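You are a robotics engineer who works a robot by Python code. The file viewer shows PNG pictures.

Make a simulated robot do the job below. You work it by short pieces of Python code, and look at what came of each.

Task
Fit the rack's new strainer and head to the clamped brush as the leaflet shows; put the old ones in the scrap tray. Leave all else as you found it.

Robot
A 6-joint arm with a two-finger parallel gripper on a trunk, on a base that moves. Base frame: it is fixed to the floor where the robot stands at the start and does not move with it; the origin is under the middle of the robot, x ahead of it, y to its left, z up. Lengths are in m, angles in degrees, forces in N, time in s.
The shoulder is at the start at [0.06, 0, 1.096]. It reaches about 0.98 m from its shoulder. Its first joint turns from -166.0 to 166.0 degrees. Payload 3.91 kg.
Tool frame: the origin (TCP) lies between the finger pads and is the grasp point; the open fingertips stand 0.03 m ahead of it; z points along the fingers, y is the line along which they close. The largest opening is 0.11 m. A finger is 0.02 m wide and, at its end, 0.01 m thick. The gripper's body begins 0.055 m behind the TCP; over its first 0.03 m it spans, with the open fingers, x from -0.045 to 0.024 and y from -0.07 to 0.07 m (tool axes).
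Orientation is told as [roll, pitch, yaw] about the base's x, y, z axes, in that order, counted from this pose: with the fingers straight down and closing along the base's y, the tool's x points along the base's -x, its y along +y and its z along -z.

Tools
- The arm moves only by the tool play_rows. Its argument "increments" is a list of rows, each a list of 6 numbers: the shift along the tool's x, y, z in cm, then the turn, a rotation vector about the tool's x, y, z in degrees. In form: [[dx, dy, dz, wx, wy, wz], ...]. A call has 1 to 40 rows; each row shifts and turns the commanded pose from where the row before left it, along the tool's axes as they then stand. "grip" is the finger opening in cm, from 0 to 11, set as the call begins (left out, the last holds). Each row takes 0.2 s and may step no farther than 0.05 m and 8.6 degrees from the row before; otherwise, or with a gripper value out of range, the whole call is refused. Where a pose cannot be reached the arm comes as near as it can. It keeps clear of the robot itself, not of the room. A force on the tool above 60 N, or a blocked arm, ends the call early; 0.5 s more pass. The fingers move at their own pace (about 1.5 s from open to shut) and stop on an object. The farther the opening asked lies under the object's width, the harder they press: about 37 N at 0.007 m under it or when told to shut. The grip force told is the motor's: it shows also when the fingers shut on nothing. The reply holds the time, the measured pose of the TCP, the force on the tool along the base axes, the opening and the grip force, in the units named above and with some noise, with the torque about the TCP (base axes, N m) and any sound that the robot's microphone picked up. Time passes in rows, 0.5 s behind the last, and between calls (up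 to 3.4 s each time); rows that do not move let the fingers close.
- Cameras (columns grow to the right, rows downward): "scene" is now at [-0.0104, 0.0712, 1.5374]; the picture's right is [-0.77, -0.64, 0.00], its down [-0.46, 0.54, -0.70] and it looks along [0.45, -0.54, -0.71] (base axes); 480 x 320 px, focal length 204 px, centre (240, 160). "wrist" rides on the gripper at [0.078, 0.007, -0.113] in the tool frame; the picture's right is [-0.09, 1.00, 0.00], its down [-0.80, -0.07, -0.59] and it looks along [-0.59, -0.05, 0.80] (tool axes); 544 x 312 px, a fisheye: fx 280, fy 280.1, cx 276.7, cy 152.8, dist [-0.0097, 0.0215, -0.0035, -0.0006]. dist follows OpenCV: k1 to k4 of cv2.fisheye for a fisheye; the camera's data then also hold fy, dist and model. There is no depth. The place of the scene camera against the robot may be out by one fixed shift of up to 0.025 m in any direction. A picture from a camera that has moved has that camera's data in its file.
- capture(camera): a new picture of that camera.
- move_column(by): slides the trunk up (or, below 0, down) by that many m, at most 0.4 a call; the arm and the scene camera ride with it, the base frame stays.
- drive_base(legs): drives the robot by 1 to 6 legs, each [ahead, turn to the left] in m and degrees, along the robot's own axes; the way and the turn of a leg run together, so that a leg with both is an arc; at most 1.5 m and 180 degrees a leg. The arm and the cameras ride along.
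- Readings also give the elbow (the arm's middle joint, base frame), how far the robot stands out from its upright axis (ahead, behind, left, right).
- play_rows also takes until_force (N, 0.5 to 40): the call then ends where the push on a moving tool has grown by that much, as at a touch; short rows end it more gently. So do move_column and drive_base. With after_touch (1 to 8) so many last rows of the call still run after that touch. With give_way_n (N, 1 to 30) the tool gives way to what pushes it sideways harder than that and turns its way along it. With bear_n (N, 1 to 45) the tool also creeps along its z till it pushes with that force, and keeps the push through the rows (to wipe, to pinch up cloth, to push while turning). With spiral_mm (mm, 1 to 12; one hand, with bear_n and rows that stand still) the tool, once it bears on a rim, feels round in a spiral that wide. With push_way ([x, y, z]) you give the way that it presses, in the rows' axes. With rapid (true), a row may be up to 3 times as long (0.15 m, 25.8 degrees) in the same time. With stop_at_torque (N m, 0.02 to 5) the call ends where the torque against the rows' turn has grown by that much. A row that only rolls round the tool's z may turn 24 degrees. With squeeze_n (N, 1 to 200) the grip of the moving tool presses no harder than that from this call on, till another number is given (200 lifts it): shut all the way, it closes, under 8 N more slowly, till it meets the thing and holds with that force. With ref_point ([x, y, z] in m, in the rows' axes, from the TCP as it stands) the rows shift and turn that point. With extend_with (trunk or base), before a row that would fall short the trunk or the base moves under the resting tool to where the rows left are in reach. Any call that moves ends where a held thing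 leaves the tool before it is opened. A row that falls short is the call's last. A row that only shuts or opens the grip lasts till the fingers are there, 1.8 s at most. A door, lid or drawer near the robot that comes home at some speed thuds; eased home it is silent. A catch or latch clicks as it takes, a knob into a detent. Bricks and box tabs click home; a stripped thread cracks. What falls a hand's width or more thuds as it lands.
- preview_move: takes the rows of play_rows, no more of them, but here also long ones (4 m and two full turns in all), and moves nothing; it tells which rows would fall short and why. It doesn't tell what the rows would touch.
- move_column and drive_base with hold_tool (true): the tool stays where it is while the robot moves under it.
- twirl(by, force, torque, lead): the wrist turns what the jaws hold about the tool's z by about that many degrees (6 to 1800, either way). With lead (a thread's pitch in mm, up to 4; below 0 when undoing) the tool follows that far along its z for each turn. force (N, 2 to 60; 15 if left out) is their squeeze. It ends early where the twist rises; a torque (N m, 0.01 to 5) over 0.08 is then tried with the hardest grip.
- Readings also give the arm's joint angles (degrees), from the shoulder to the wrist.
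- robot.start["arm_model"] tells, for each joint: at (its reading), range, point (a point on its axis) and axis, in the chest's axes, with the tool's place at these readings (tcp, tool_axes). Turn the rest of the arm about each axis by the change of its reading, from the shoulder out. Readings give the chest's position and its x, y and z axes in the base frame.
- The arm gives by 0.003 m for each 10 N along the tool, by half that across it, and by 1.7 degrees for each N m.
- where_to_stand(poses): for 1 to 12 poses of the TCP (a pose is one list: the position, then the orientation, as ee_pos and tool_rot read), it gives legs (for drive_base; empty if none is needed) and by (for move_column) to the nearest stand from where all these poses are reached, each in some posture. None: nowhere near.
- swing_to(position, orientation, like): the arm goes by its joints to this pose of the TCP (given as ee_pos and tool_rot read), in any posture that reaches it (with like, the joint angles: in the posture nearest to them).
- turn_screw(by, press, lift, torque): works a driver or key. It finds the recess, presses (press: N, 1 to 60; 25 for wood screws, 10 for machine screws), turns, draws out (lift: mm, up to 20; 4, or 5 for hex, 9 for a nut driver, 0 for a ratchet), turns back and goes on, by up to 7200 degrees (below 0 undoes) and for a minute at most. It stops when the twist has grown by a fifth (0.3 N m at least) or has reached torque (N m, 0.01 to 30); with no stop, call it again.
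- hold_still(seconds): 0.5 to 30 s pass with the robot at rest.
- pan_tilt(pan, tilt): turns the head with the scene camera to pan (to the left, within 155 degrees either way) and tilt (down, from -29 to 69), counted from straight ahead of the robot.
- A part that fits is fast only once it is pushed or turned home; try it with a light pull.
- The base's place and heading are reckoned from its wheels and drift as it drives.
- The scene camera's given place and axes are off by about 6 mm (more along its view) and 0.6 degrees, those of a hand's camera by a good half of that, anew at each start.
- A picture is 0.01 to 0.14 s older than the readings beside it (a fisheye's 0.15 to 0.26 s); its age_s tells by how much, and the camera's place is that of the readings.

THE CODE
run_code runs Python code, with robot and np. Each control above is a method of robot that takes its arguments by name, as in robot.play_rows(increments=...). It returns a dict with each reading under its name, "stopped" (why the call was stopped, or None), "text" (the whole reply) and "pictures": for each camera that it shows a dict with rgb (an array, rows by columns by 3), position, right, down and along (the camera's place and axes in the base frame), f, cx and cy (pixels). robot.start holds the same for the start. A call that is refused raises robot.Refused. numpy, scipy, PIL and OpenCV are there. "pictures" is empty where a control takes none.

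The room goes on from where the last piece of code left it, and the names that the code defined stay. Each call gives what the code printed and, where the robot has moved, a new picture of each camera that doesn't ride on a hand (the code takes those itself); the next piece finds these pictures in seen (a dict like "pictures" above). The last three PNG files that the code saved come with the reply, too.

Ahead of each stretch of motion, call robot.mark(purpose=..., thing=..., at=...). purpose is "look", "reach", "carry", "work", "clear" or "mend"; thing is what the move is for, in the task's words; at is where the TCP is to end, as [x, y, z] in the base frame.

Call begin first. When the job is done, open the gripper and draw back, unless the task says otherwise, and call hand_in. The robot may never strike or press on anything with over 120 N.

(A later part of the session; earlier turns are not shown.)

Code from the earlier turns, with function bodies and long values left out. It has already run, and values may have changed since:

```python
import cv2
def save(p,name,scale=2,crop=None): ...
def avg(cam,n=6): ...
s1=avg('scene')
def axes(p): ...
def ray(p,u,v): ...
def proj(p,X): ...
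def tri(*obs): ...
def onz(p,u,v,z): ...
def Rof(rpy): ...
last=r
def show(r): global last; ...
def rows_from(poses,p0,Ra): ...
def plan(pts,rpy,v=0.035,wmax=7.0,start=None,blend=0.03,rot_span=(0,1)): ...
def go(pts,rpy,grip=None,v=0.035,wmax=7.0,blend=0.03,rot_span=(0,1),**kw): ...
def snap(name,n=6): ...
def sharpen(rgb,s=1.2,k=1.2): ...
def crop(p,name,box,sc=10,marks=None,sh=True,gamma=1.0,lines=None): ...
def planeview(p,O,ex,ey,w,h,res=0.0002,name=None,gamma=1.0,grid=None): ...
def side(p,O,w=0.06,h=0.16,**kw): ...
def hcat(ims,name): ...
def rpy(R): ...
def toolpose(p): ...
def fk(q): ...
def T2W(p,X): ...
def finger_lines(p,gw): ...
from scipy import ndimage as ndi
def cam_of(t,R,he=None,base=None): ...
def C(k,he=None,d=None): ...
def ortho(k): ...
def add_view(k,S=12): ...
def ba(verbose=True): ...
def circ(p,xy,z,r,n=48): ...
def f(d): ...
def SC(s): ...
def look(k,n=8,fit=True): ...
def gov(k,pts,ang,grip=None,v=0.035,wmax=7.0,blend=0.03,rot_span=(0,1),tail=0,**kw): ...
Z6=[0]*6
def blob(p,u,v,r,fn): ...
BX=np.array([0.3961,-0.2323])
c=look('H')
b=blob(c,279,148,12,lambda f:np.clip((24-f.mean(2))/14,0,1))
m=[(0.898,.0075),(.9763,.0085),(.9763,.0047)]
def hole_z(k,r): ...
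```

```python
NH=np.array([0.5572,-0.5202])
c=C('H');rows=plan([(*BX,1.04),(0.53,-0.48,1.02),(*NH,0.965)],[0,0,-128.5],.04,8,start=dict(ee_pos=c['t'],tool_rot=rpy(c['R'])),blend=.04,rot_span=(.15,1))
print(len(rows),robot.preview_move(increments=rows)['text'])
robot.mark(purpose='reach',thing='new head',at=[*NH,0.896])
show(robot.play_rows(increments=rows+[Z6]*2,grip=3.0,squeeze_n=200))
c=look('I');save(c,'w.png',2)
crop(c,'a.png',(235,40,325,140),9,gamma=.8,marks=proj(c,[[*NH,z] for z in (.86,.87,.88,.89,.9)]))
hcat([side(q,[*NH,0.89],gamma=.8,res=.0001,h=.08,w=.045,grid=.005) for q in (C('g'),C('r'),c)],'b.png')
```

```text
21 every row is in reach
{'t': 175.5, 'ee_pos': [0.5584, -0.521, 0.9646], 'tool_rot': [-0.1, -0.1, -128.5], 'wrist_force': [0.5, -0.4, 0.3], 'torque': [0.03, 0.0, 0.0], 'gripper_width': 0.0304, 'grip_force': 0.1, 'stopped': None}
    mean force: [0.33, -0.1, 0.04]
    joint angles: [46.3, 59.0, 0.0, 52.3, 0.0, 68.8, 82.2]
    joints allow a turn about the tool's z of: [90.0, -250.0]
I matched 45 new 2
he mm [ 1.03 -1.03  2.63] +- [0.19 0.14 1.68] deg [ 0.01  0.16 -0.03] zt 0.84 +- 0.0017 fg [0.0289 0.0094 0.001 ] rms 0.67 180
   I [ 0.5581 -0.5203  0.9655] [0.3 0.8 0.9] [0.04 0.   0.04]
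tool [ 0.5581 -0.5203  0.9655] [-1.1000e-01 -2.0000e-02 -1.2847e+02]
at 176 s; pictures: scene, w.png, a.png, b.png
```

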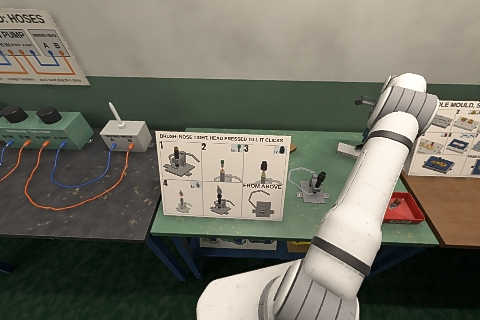

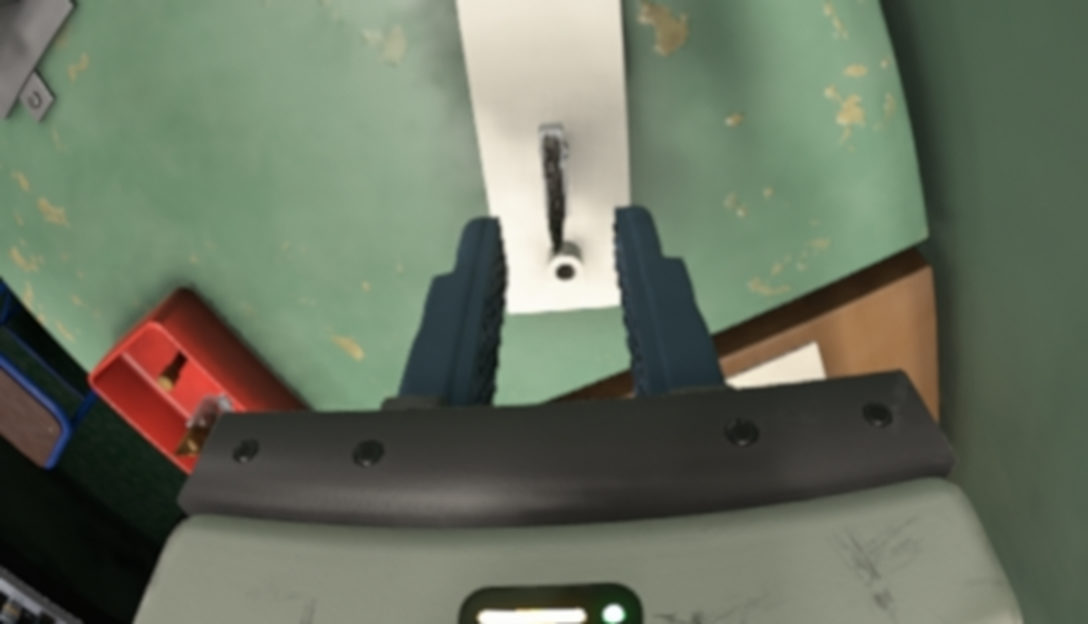

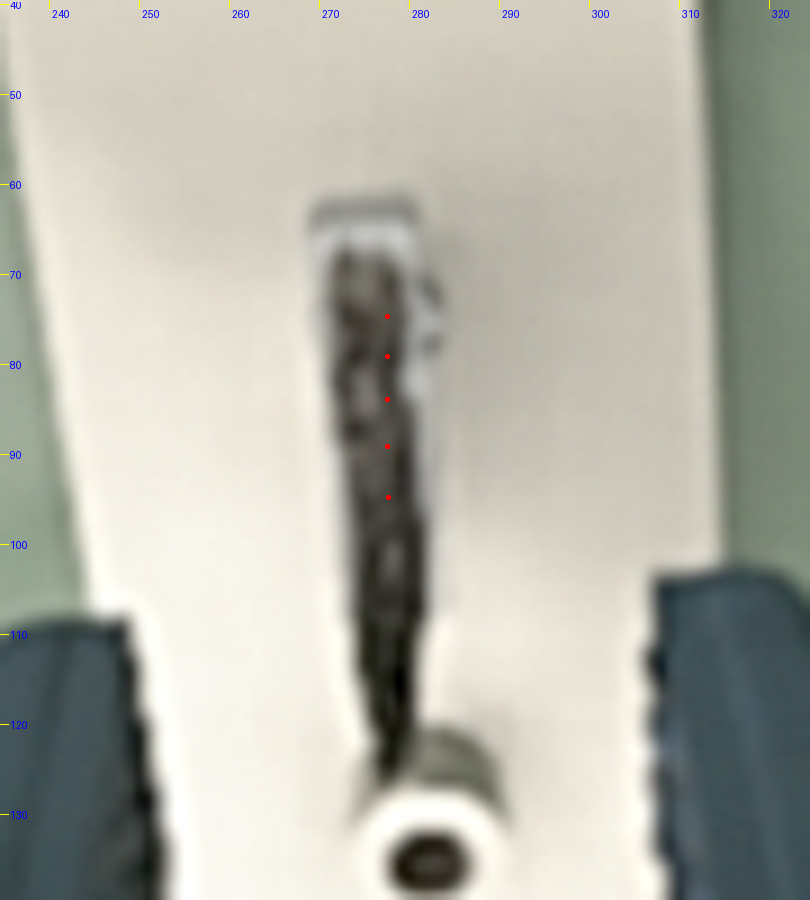

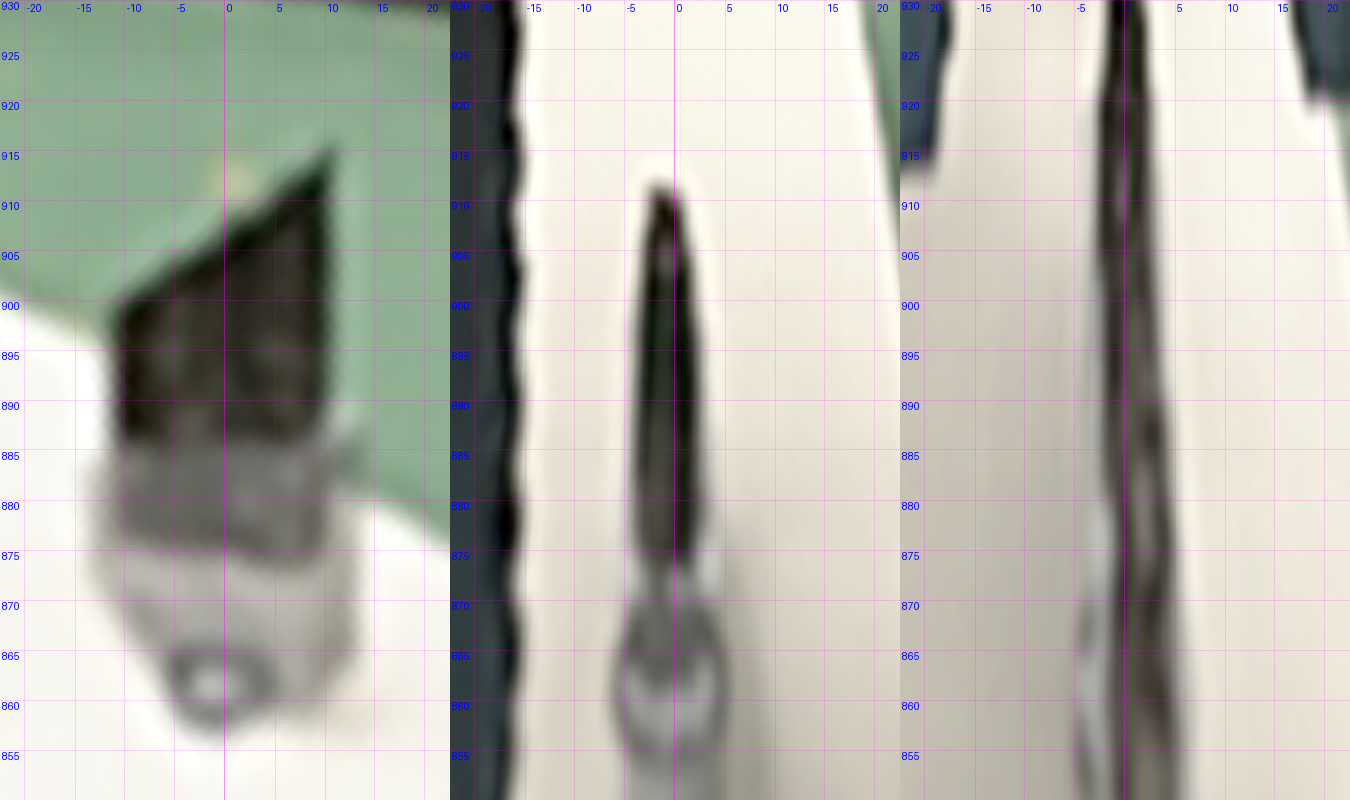

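```python
print(tri((C('g'),55,175.7),(C('I'),278.2,126.5)))
NH=np.array([0.5567,-0.5197])
gov('I',[(*NH,0.94),(*NH,0.8962)],[0,0,-128.5],grip=2.2,v=.02,tail=2)
c=look('J')
hcat([crop(q,None,(240,75,320,200),8,gamma=.7,marks=proj(q,T2W(q,[[0,0,z] for z in (0,.01,.02,.03,.04)]))) for q in (C('d'),c)],'a.png')
```

```text
(array([ 0.5482, -0.5307,  0.92  ]), [0.0004, 0.0004])
{'t': 177.2, 'ee_pos': [0.5556, -0.5192, 0.8951], 'tool_rot': [-0.1, -0.1, -128.5], 'wrist_force': [0.2, 0.5, -0.5], 'torque': [-0.05, 0.01, -0.03], 'gripper_width': 0.0223, 'grip_force': 0.0, 'stopped': None}
    mean force: [0.08, -0.02, 0.07]
    joint angles: [46.3, 63.3, 0.0, 54.8, 0.0, 62.0, 82.1]
    joints allow a turn about the tool's z of: [90.0, -250.0]
J matched 27 new 0
he mm [ 1.07 -1.04  2.55] +- [0.18 0.14 1.68] deg [ 0.01  0.16 -0.03] zt 0.84 +- 0.0017 fg [0.029  0.0094 0.001 ] rms 0.67 181
   J [ 0.5559 -0.5189  0.8955] [0.2 0.4 0.2] [ 0.   -0.06  0.05]
tool [ 0.5559 -0.5189  0.8955] [-1.0000e-01  0.0000e+00 -1.2842e+02]
at 177 s; pictures: scene, a.png
```

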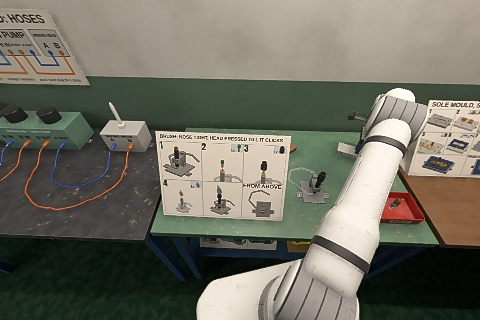

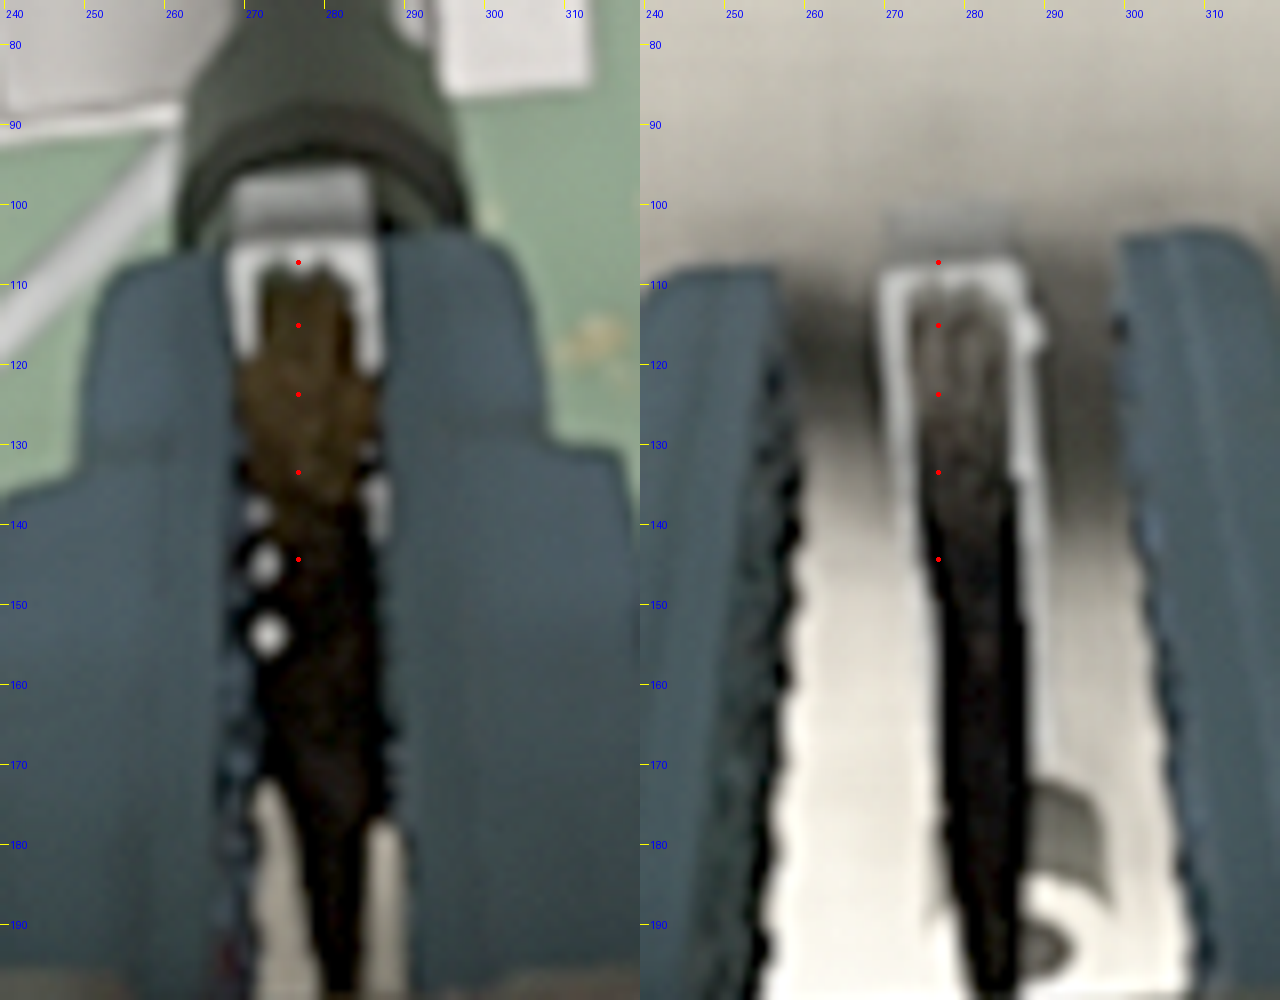

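```python
def vedge(k,u,v,sign,h=3,wd=3):
    f=C(k)['rgb'].astype(float).mean(2);vs=np.arange(v-h,v+h,.05)
    pr=np.mean([ndi.map_coordinates(f,[vs-0.07*du,np.full_like(vs,u+du)],order=3) for du in range(-wd,wd+1)],0)
    return vs[np.argmax(sign*np.gradient(pr))]
eo=[('b',274.2,62.3),('d',277.3,104.3),('c',278.5,102.5)];en=[('I',275,64.7),('J',278.2,107.5)]
oo=[(C(k),u,vedge(k,u,v,1)) for k,u,v in eo];nn=[(C(k),u,vedge(k,u,v,1)) for k,u,v in en]
print([o[1:] for o in oo+nn])
Xo=tri(*oo[:2])[0];Xn=tri(*nn)[0]
print(Xo,Xn)
D=C('d');J=C('J');print('in tool',D['R'].T@(Xo-D['t']),J['R'].T@(Xn-J['t']))
To=tri((C('a'),330.5,175.5),(C('b'),278,123.5))[0];Tn=tri((C('g'),55,175.7),(C('I'),278.2,126.5))[0]
print('tips',To,Tn,D['R'].T@(To-D['t']),J['R'].T@(Tn-J['t']))
print('axis in tool',D['R'].T@(np.r_[BX,.9763]-D['t']),J['R'].T@(np.r_[NH,.861]-J['t']))
print('post',tri((C('u'),278.2,91.8),(C('I'),282.3,135.4)))
```

```text
[(274.2, np.float64(62.29999999999983)), (277.3, np.float64(104.49999999999982)), (278.5, np.float64(102.14999999999985)), (275, np.float64(64.29999999999986)), (278.2, np.float64(107.54999999999983))]
[ 0.3919 -0.2474  0.9949] [ 0.5666 -0.5072  0.8813]
in tool [0.01562856 0.00062221 0.01801701] [0.01580739 0.0011641  0.01422477]
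tips [ 0.3997 -0.2196  1.0353] [ 0.5482 -0.5307  0.9201] [-0.01332077  0.00080521 -0.02232829] [-0.01403656  0.00128286 -0.02457696]
axis in tool [-9.67422025e-06  5.04987283e-04  3.66460701e-02] [-0.00013912  0.00121384  0.03452394]
post (array([ 0.526 , -0.5589,  0.8749]), [0.0001, 0.0001])
at 177 s; pictures: none, as the robot has not moved
```

```python
show(robot.play_rows(increments=[[0,.05,-.22,0,0,0]]))
show(robot.play_rows(increments=[Z6],grip=0))
c=look('K',fit=False);i1=crop(c,None,(245,70,315,170),8,gamma=.7)
if 0.006<last['gripper_width']<0.0125:
    robot.mark(purpose='carry',thing='new head',at=[*BX,1.012])
    show(robot.play_rows(increments=[[0,0,-d,0,0,0] for d in [.2,.3,.4,.5,.5,.5,.5,.5,.5]]+[Z6],until_force=10))
    c=look('L');hcat([i1,crop(c,None,(245,70,315,170),8,gamma=.7)],'a.png')
    print(vedge('K',277.3,105,1),vedge('L',277.3,105,1),vedge('e',277.3,105,1))
    save(c,'w.png',2)
else:i1.save('a.png')
```

```text
{'t': 177.9, 'ee_pos': [0.5558, -0.5204, 0.8983], 'tool_rot': [-0.1, -0.1, -128.5], 'wrist_force': [0.0, -0.5, -0.3], 'torque': [-0.03, 0.02, -0.02], 'gripper_width': 0.0223, 'grip_force': 0.0, 'stopped': None}
    joint angles: [46.3, 63.3, 0.0, 54.3, 0.0, 62.4, 82.1]
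    joints allow a turn about the tool's z of: [90.0, -250.0]
{'t': 178.6, 'ee_pos': [0.5559, -0.5203, 0.8981], 'tool_rot': [-0.1, -0.1, -128.4], 'wrist_force': [-0.7, 0.2, -0.2], 'torque': [-0.02, 0.03, 0.01], 'gripper_width': 0.0078, 'grip_force': 36.9, 'stopped': None}
    mean force: [-0.19, 0.05, -0.17]
    joint angles: [46.3, 63.4, 0.0, 54.3, 0.0, 62.4, 82.1]
    joints allow a turn about the tool's z of: [90.0, -250.0]
K matched 28 new 0
tool [ 0.5565 -0.5205  0.8977] [-7.0000e-02 -6.0000e-02 -1.2843e+02]
{'t': 180.8, 'ee_pos': [0.5571, -0.5207, 0.9369], 'tool_rot': [-0.1, -0.1, -128.4], 'wrist_force': [0.3, -0.3, -0.3], 'torque': [-0.01, -0.01, 0.04], 'gripper_width': 0.0078, 'grip_force': 36.6, 'stopped': None}
    joint angles: [46.3, 60.5, 0.0, 53.7, 0.0, 65.9, 82.1]
    joints allow a turn about the tool's z of: [90.0, -250.0]
L matched 44 new 0
he mm [ 1.14 -1.02  2.42] +- [0.16 0.13 1.67] deg [ 0.01  0.17 -0.01] zt 0.8401 +- 0.0017 fg [0.029  0.0094 0.0011] rms 0.67 181
   L [ 0.5572 -0.5201  0.9362] [ 0.1  0.3 -0.9] [-0.04 -0.09 -0.02]
tool [ 0.5572 -0.5201  0.9362] [-6.0000e-02 -8.0000e-02 -1.2843e+02]
105.29999999999981 105.4999999999998 104.74999999999984
at 181 s; pictures: scene, a.png, w.png
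```

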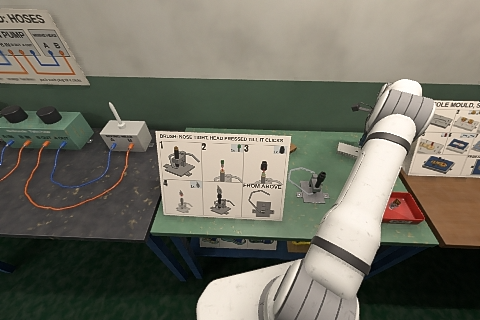

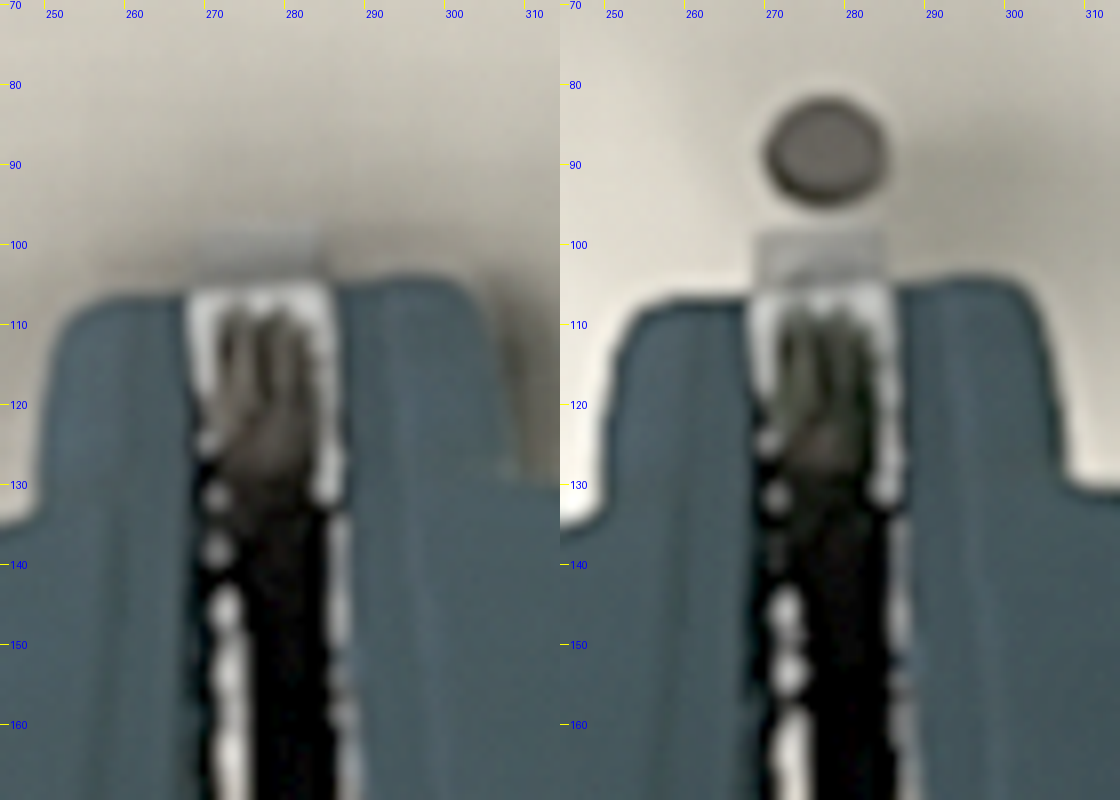

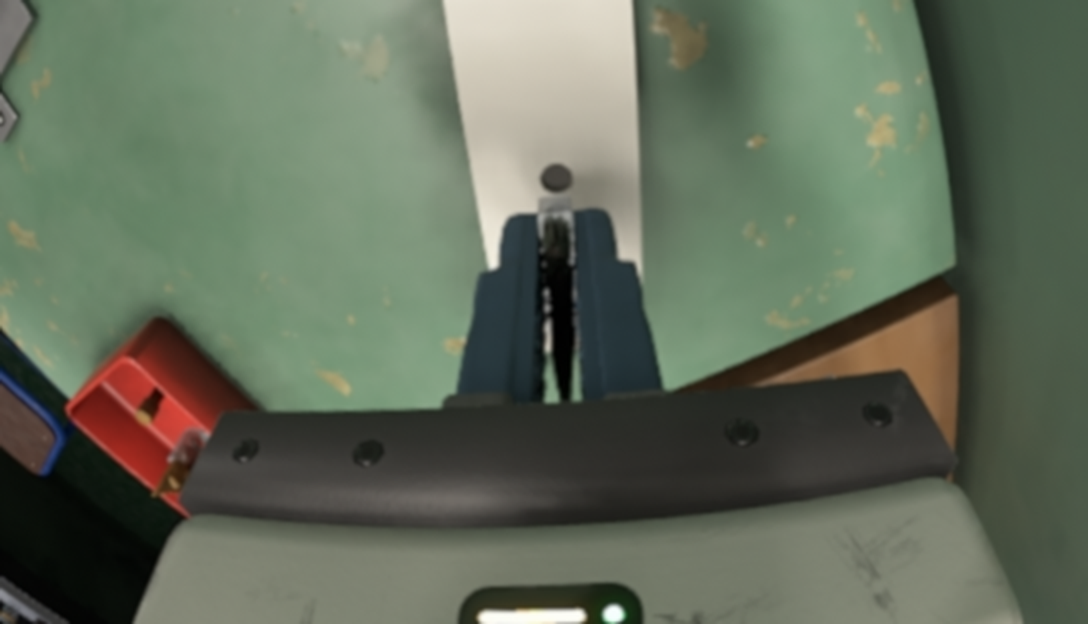

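```python
def plan_yaw(k,pts,yaw,n,blend=.04,span=(0,1)):
    c=C(k);p0=c['t'];a0=rpy(c['R']);P=[p0]+[np.array(q,float) for q in pts];path=[P[0]]
    for i in range(1,len(P)-1):
        a,b,cc=P[i-1],P[i],P[i+1];d=min(blend,np.linalg.norm(a-b)/2,np.linalg.norm(cc-b)/2)
        A_=b+(a-b)/np.linalg.norm(a-b)*d;C_=b+(cc-b)/np.linalg.norm(cc-b)*d
        for t in np.linspace(0,1,12): path.append((1-t)**2*A_+2*t*(1-t)*b+t*t*C_)
    path.append(P[-1]);path=np.array(path);S=np.r_[0,np.cumsum(np.linalg.norm(np.diff(path,axis=0),axis=1))]
    w_=np.minimum(1,np.minimum(np.arange(1,n+1),np.arange(n,0,-1))/4);E_=np.cumsum(w_)/w_.sum();poses=[]
    for e in E_:
        q=np.array([np.interp(e*S[-1],S,path[:,j]) for j in range(3)]);er=np.clip((e-span[0])/(span[1]-span[0]),0,1)
        poses.append((q,Rof(a0+(np.array([0,0,yaw])-a0)*er)))
    return rows_from(poses,p0,c['R'])
Lc=C('L');print('rack hole',onz(Lc,277.8,88.5,.861))
HX=BX+.0005*np.array([.964,-.267])
rows=plan_yaw('L',[(0.557,-0.52,1.0),(0.41,-0.26,1.065),(*HX,1.045)],74.5,28)
print(np.abs(np.array(rows)).max(0),robot.preview_move(increments=rows)['text'])
show(robot.play_rows(increments=rows+[Z6]*2))
c=look('M')
hcat([crop(q,None,(245,45,315,135),9,gamma=.6,lines=[circ(q,BX,.9763,.0047)],marks=proj(q,[*T2W(q,[0,.0005,.0445])[0][:2],.9763])) for q in (C('e'),c)],'a.png')
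print(T2W(c,[0,.0005,.0445]),c['t']+c['R']@[0,.0005,.0445],vedge('M',277.3,105,1))
```

```text
rack hole [ 0.5569 -0.5197  0.861 ]
[1.54341503e+00 1.54390240e+00 1.57724887e+00 1.32425046e-02
 4.54385855e-03 8.11725867e+00] every row is in reach
{'t': 186.9, 'ee_pos': [0.3967, -0.2319, 1.045], 'tool_rot': [-0.3, -0.1, 74.3], 'wrist_force': [-0.2, 0.6, -1.1], 'torque': [0.03, 0.0, 0.04], 'gripper_width': 0.0078, 'grip_force': 37.2, 'stopped': None}
    mean force: [-0.47, 0.22, 0.38]
    joint angles: [34.8, 11.2, 0.0, 122.7, 0.3, 45.8, -109.4]
    joints allow a turn about the tool's z of: [280.0, -60.0]
M matched 74 new 0
he mm [ 1.14 -1.02  2.41] +- [0.16 0.13 1.67] deg [ 0.01  0.17 -0.02] zt 0.8402 +- 0.0017 fg [0.029  0.0094 0.0011] rms 0.67 181
   M [ 0.3958 -0.2324  1.0465] [-0.2  0.3  0.1] [ 0.04 -0.03  0.11]
tool [ 0.3958 -0.2324  1.0465] [-0.33 -0.18 74.47]
[[ 0.39616346 -0.23396699  0.99933857]] [ 0.39559046 -0.23215248  1.00197521] 105.34999999999981
at 187 s; pictures: scene, a.png
```

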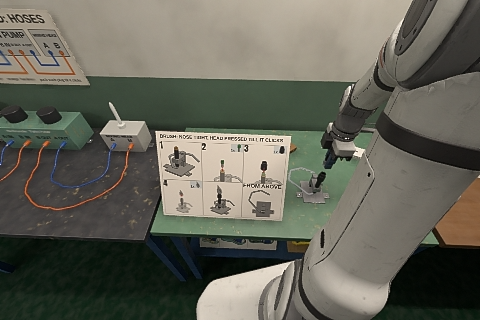

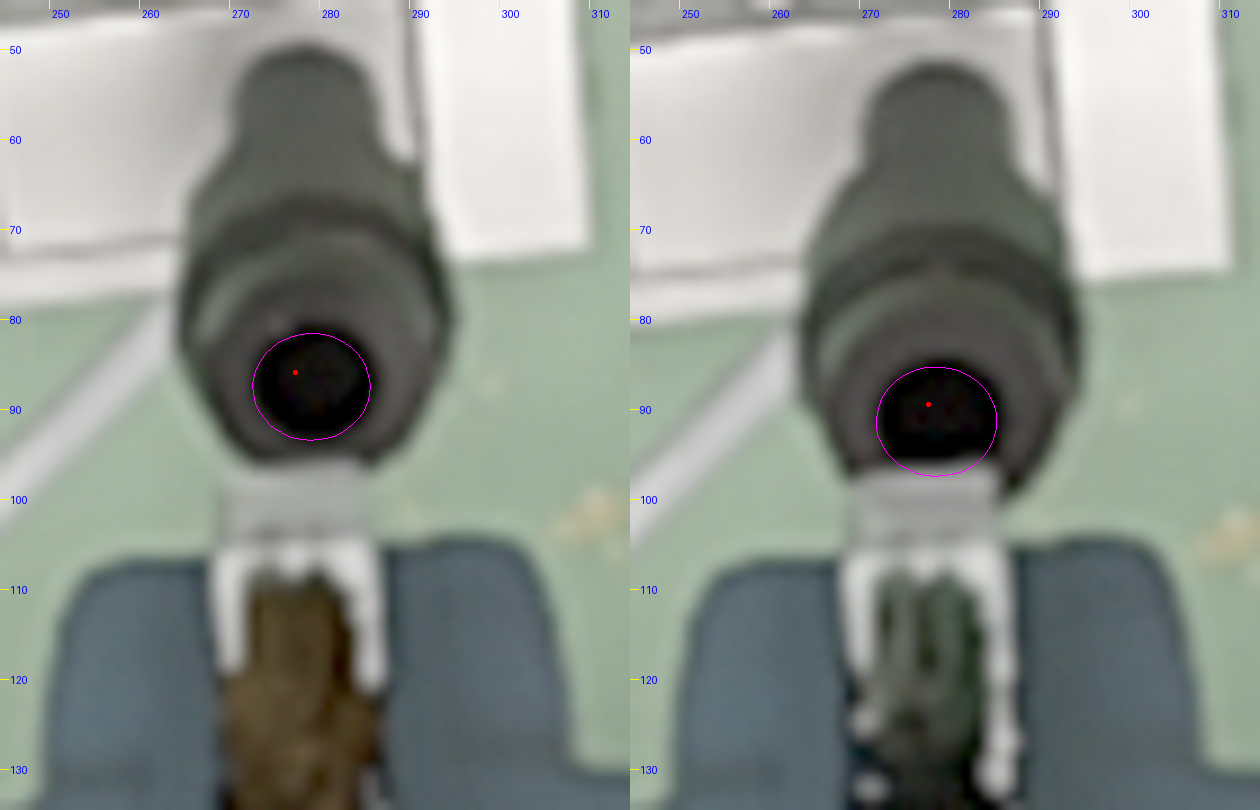

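```python
def stem(c,z=.0445): return c['t']+c['R']@[0,.0005,z]
gov('M',[*HX,1.026],[-.15,-.05,74.5],v=.01,tail=2)
c=look('N');e=stem(c)[:2]-BX;print('stem off',e)
if np.linalg.norm(e)<.0015:
    d=c['R'].T@np.r_[-e,0]*100*(np.linalg.norm(e)>.0003)
    show(robot.play_rows(increments=[[float(d[0]),float(d[1]),.1,0,0,0]]+[[0,0,.15,0,0,0]]*11,until_force=4))
    c=look('O');print('stem off',stem(c)[:2]-BX,vedge('O',277.3,105,1))
hcat([crop(q,None,(245,50,315,135),9,gamma=.6) for q in (C('d'),c)],'a.png')
```

```text
{'t': 188.7, 'ee_pos': [0.3968, -0.2326, 1.0248], 'tool_rot': [0.0, 0.2, 74.4], 'wrist_force': [-0.5, 0.8, -0.9], 'torque': [0.02, -0.05, 0.0], 'gripper_width': 0.0078, 'grip_force': 36.6, 'stopped': None}
    mean force: [-0.01, 0.14, -0.16]
    joint angles: [34.5, 13.4, 0.0, 123.8, -0.3, 42.8, -108.7]
    joints allow a turn about the tool's z of: [280.0, -60.0]
N matched 67 new 0
he mm [ 1.13 -1.02  2.4 ] +- [0.16 0.13 1.67] deg [ 0.01  0.17 -0.01] zt 0.8402 +- 0.0017 fg [0.0289 0.0094 0.0011] rms 0.66 181
   N [ 0.3965 -0.2323  1.0256] [-0.3  0.5 -0. ] [-0.09  0.14  0.07]
tool [ 0.3965 -0.2323  1.0256] [ 0.09  0.28 74.43]
stem off [-1.97330723e-04 -3.56381193e-05]
{'t': 190.5, 'ee_pos': [0.3977, -0.2318, 1.0203], 'tool_rot': [0.0, 0.2, 74.4], 'wrist_force': [0.1, 0.2, 1.4], 'torque': [0.01, 0.0, -0.04], 'gripper_width': 0.0078, 'grip_force': 36.9, 'stopped': "stopped in row 7: the force on the tool changed by as much as was asked; the commanded pose now lies on the row's line, as far along as the tool got"}
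    joint angles: [34.5, 14.0, 0.0, 124.0, -0.3, 41.9, -108.7]
    joints allow a turn about the tool's z of: [280.0, -60.0]
    stopped in row 7: the force on the tool changed by as much as was asked; the commanded pose now lies on the row's line, as far along as the tool got
O matched 70 new 0
he mm [ 1.13 -1.03  2.41] +- [0.16 0.13 1.67] deg [ 0.01  0.17 -0.02] zt 0.8402 +- 0.0017 fg [0.029  0.0094 0.0011] rms 0.66 181
   O [ 0.3973 -0.2325  1.0203] [ 0.2 -0.4 -0. ] [ 0.01 -0.06  0.06]
tool [ 0.3973 -0.2325  1.0203] [-6.000e-02  1.900e-01  7.444e+01]
stem off [ 0.00068745 -0.00025835] 105.3999999999998
at 190 s; pictures: scene, a.png
```

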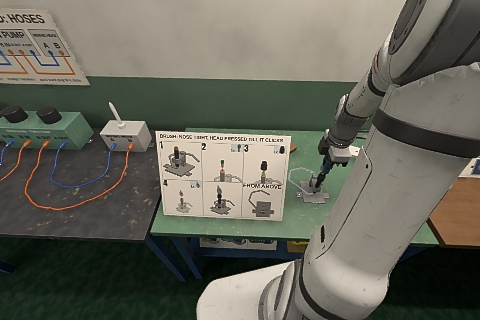

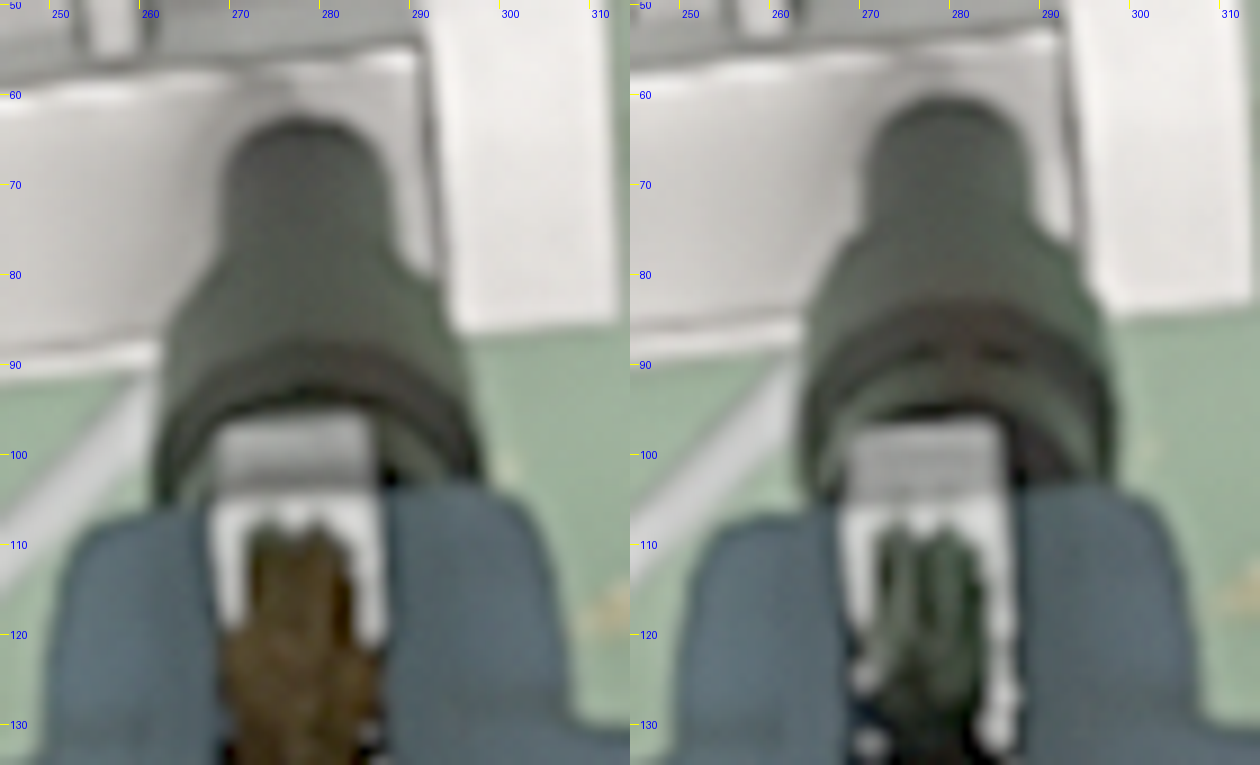

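```python
show(robot.play_rows(increments=[[0,.08,-.04,0,0,0],Z6]+[[0,0,.15,0,0,0]]*8,until_force=4))
c=look('P');print('stem off',stem(c)[:2]-BX,vedge('P',277.3,105,1))
hcat([crop(q,None,(245,50,315,135),9,gamma=.6) for q in (C('d'),c)],'a.png')
```

```text
{'t': 192.7, 'ee_pos': [0.3971, -0.2315, 1.0123], 'tool_rot': [0.0, 0.2, 74.4], 'wrist_force': [-0.4, -0.3, -2.1], 'torque': [0.04, 0.01, 0.01], 'gripper_width': 0.0078, 'grip_force': 36.0, 'stopped': "stopped in row 9: the force on the tool changed by as much as was asked; the commanded pose now lies on the row's line, as far along as the tool got"}
    joint angles: [34.6, 14.6, 0.0, 124.5, -0.2, 40.8, -108.8]
    joints allow a turn about the tool's z of: [280.0, -60.0]
    heard: snap
    stopped in row 9: the force on the tool changed by as much as was asked; the commanded pose now lies on the row's line, as far along as the tool got
P matched 69 new 0
he mm [ 1.14 -1.02  2.41] +- [0.16 0.13 1.67] deg [ 0.01  0.17 -0.01] zt 0.8402 +- 0.0017 fg [0.029  0.0094 0.0011] rms 0.66 182
   P [ 0.3958 -0.2323  1.0129] [-0.5 -0.6 -0.1] [-0.04  0.02  0.03]
tool [ 0.3958 -0.2323  1.0129] [-0.    0.15 74.42]
stem off [-7.85233319e-04 -2.08161293e-05] 104.99999999999983
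at 193 s; pictures: scene, a.png
```

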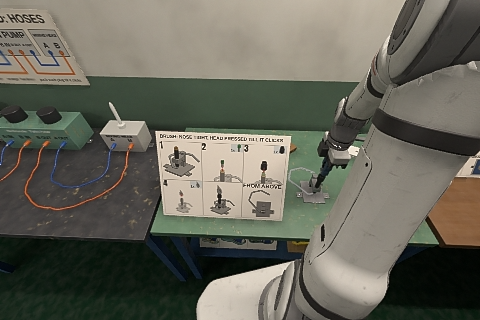

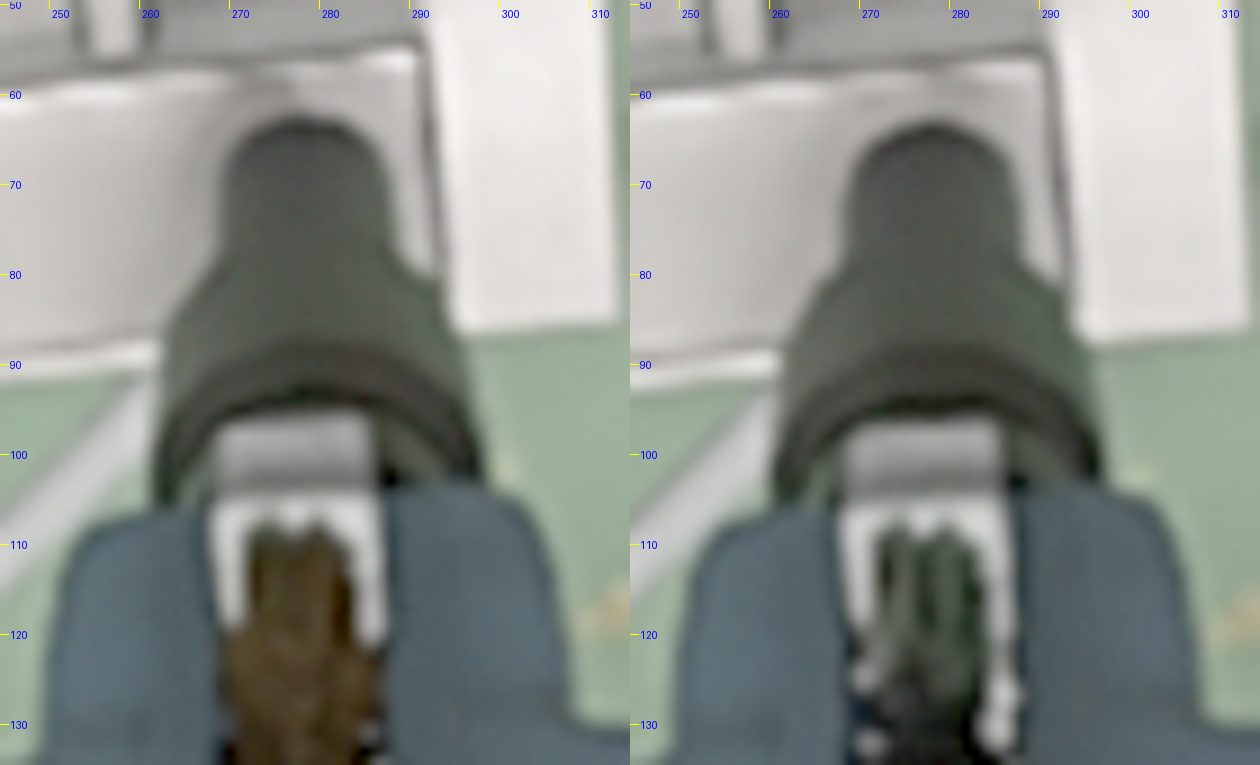

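```python
robot.mark(purpose='work',thing='new head',at=[*BX,1.0125])
show(robot.play_rows(increments=[[0,0,-.05,0,0,0],Z6,Z6,Z6,Z6]))
c=look('Q');print(vedge('Q',277.3,105,1))
```

```text
{'t': 193.8, 'ee_pos': [0.3971, -0.2316, 1.0123], 'tool_rot': [0.0, 0.2, 74.4], 'wrist_force': [-0.9, -0.5, -3.0], 'torque': [0.01, 0.03, -0.02], 'gripper_width': 0.0078, 'grip_force': 37.4, 'stopped': None}
    mean force: [-0.82, 0.07, -2.75]
    joint angles: [34.6, 14.7, 0.0, 124.5, -0.2, 40.8, -108.8]
    joints allow a turn about the tool's z of: [280.0, -60.0]
Q matched 69 new 0
he mm [ 1.14 -1.01  2.41] +- [0.16 0.13 1.67] deg [ 0.01  0.17 -0.01] zt 0.8401 +- 0.0017 fg [0.029  0.0094 0.0011] rms 0.66 182
   Q [ 0.3959 -0.2323  1.0129] [-0.5 -0.6 -0. ] [-0.05  0.01  0.03]
tool [ 0.3959 -0.2323  1.0129] [-0.    0.16 74.43]
104.94999999999983
at 194 s; pictures: scene
```

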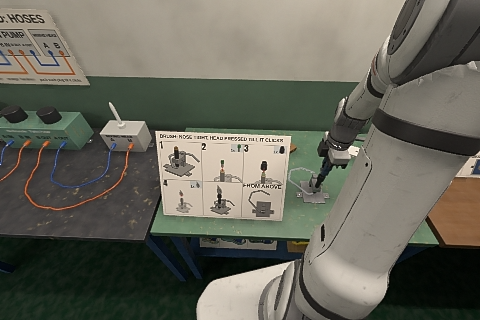

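```python
robot.mark(purpose='clear',thing='new head',at=[0.36,-0.30,1.12])
r1=show(robot.play_rows(increments=[[0,0,.1,0,0,0]]))
r2=show(robot.play_rows(increments=[Z6],grip=6))
c=look('R');hcat([crop(q,None,(235,50,325,200),6,gamma=.6) for q in (C('c'),c)],'a.png')
if 'heard' not in r1['text']+r2['text']:
    gov('R',[(*HX,1.11),(0.36,-0.31,1.12)],[0,0,74.5],v=.035,blend=.03,tail=1)
    c=look('S');save(c,'w.png',2)
    s9=avg('scene',8)
    hcat([crop(s9,None,(280,125,430,235),6),side(SC(s1),[*BX,0.97],gamma=.6,res=.0003,h=.2,w=.07),side(SC(s9),[*BX,0.97],gamma=.6,res=.0003,h=.2,w=.07)],'b.png')
```

```text
{'t': 194.3, 'ee_pos': [0.3971, -0.2315, 1.0123], 'tool_rot': [0.0, 0.2, 74.4], 'wrist_force': [0.2, -0.6, 0.4], 'torque': [0.02, 0.01, 0.0], 'gripper_width': 0.0078, 'grip_force': 37.0, 'stopped': None}
    joint angles: [34.6, 14.7, 0.0, 124.5, -0.2, 40.7, -108.8]
    joints allow a turn about the tool's z of: [280.0, -60.0]
{'t': 195.5, 'ee_pos': [0.397, -0.2321, 1.0117], 'tool_rot': [0.0, 0.2, 74.4], 'wrist_force': [-0.3, 0.2, -0.3], 'torque': [-0.03, 0.03, 0.01], 'gripper_width': 0.0597, 'grip_force': 0.2, 'stopped': None}
    mean force: [0.0, -0.08, -0.08]
    joint angles: [34.4, 14.7, 0.0, 124.6, -0.2, 40.7, -108.7]
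    joints allow a turn about the tool's z of: [280.0, -60.0]
R matched 55 new 0
he mm [ 1.15 -1.02  2.4 ] +- [0.16 0.13 1.67] deg [ 0.    0.17 -0.01] zt 0.8402 +- 0.0017 fg [0.029  0.0094 0.0011] rms 0.66 182
   R [ 0.3963 -0.2315  1.0125] [-0.3  0.3  0.3] [0.04 0.   0.05]
tool [ 0.3963 -0.2315  1.0125] [-3.000e-02  1.300e-01  7.442e+01]
{'t': 197.5, 'ee_pos': [0.3592, -0.311, 1.1207], 'tool_rot': [0.0, 0.1, 74.4], 'wrist_force': [0.0, 0.8, -0.1], 'torque': [-0.04, -0.01, 0.0], 'gripper_width': 0.0597, 'grip_force': 0.0, 'stopped': None}
    joint angles: [46.0, 8.4, 0.0, 113.0, -0.1, 58.5, -120.4]
    joints allow a turn about the tool's z of: [290.0, -50.0]
S matched 72 new 0
he mm [ 1.15 -1.03  2.43] +- [0.16 0.13 1.67] deg [ 0.    0.17 -0.01] zt 0.8401 +- 0.0017 fg [0.029  0.0094 0.0011] rms 0.66 185
   S [ 0.3601 -0.3092  1.1208] [0.7 1.2 0.1] [ 0.08 -0.02  0.03]
tool [ 0.3601 -0.3092  1.1208] [-4.000e-02 -2.000e-02  7.444e+01]
at 198 s; pictures: scene, a.png, w.png, b.png
```

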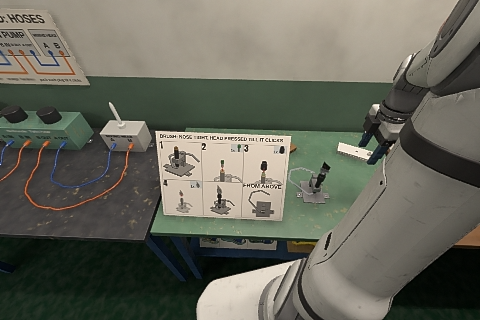

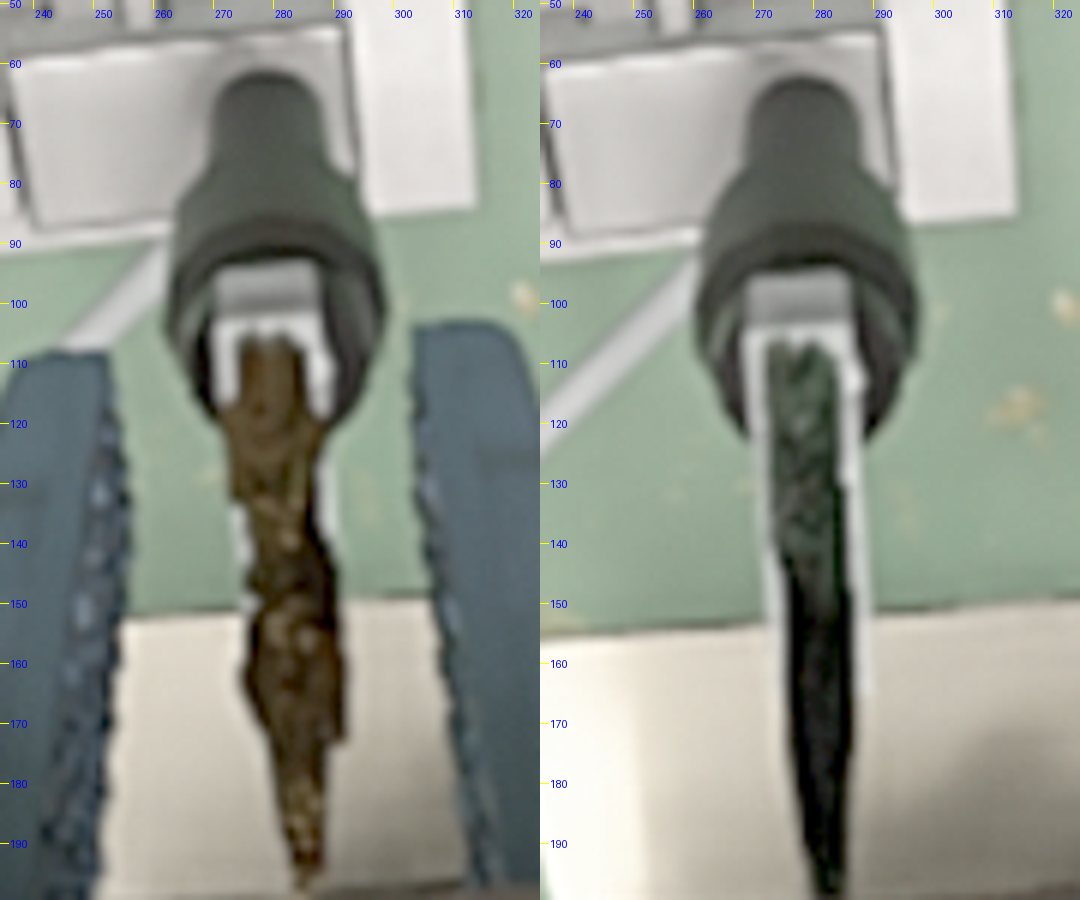

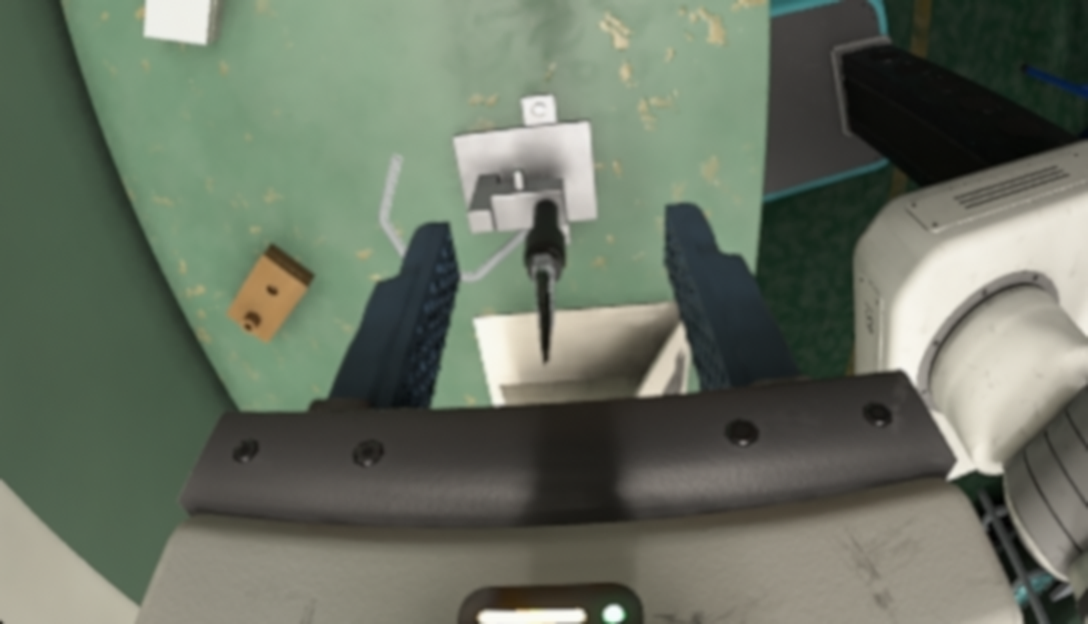

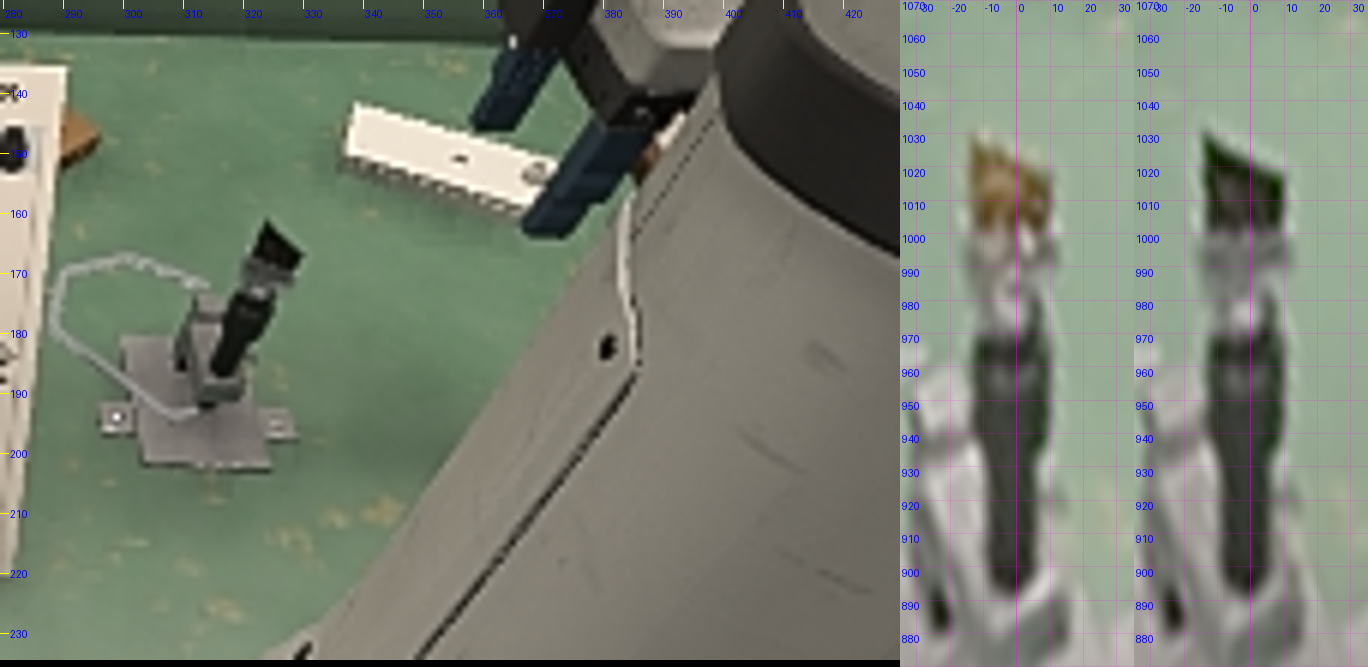

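Request:
hand_in()

```text
Handed in.
```

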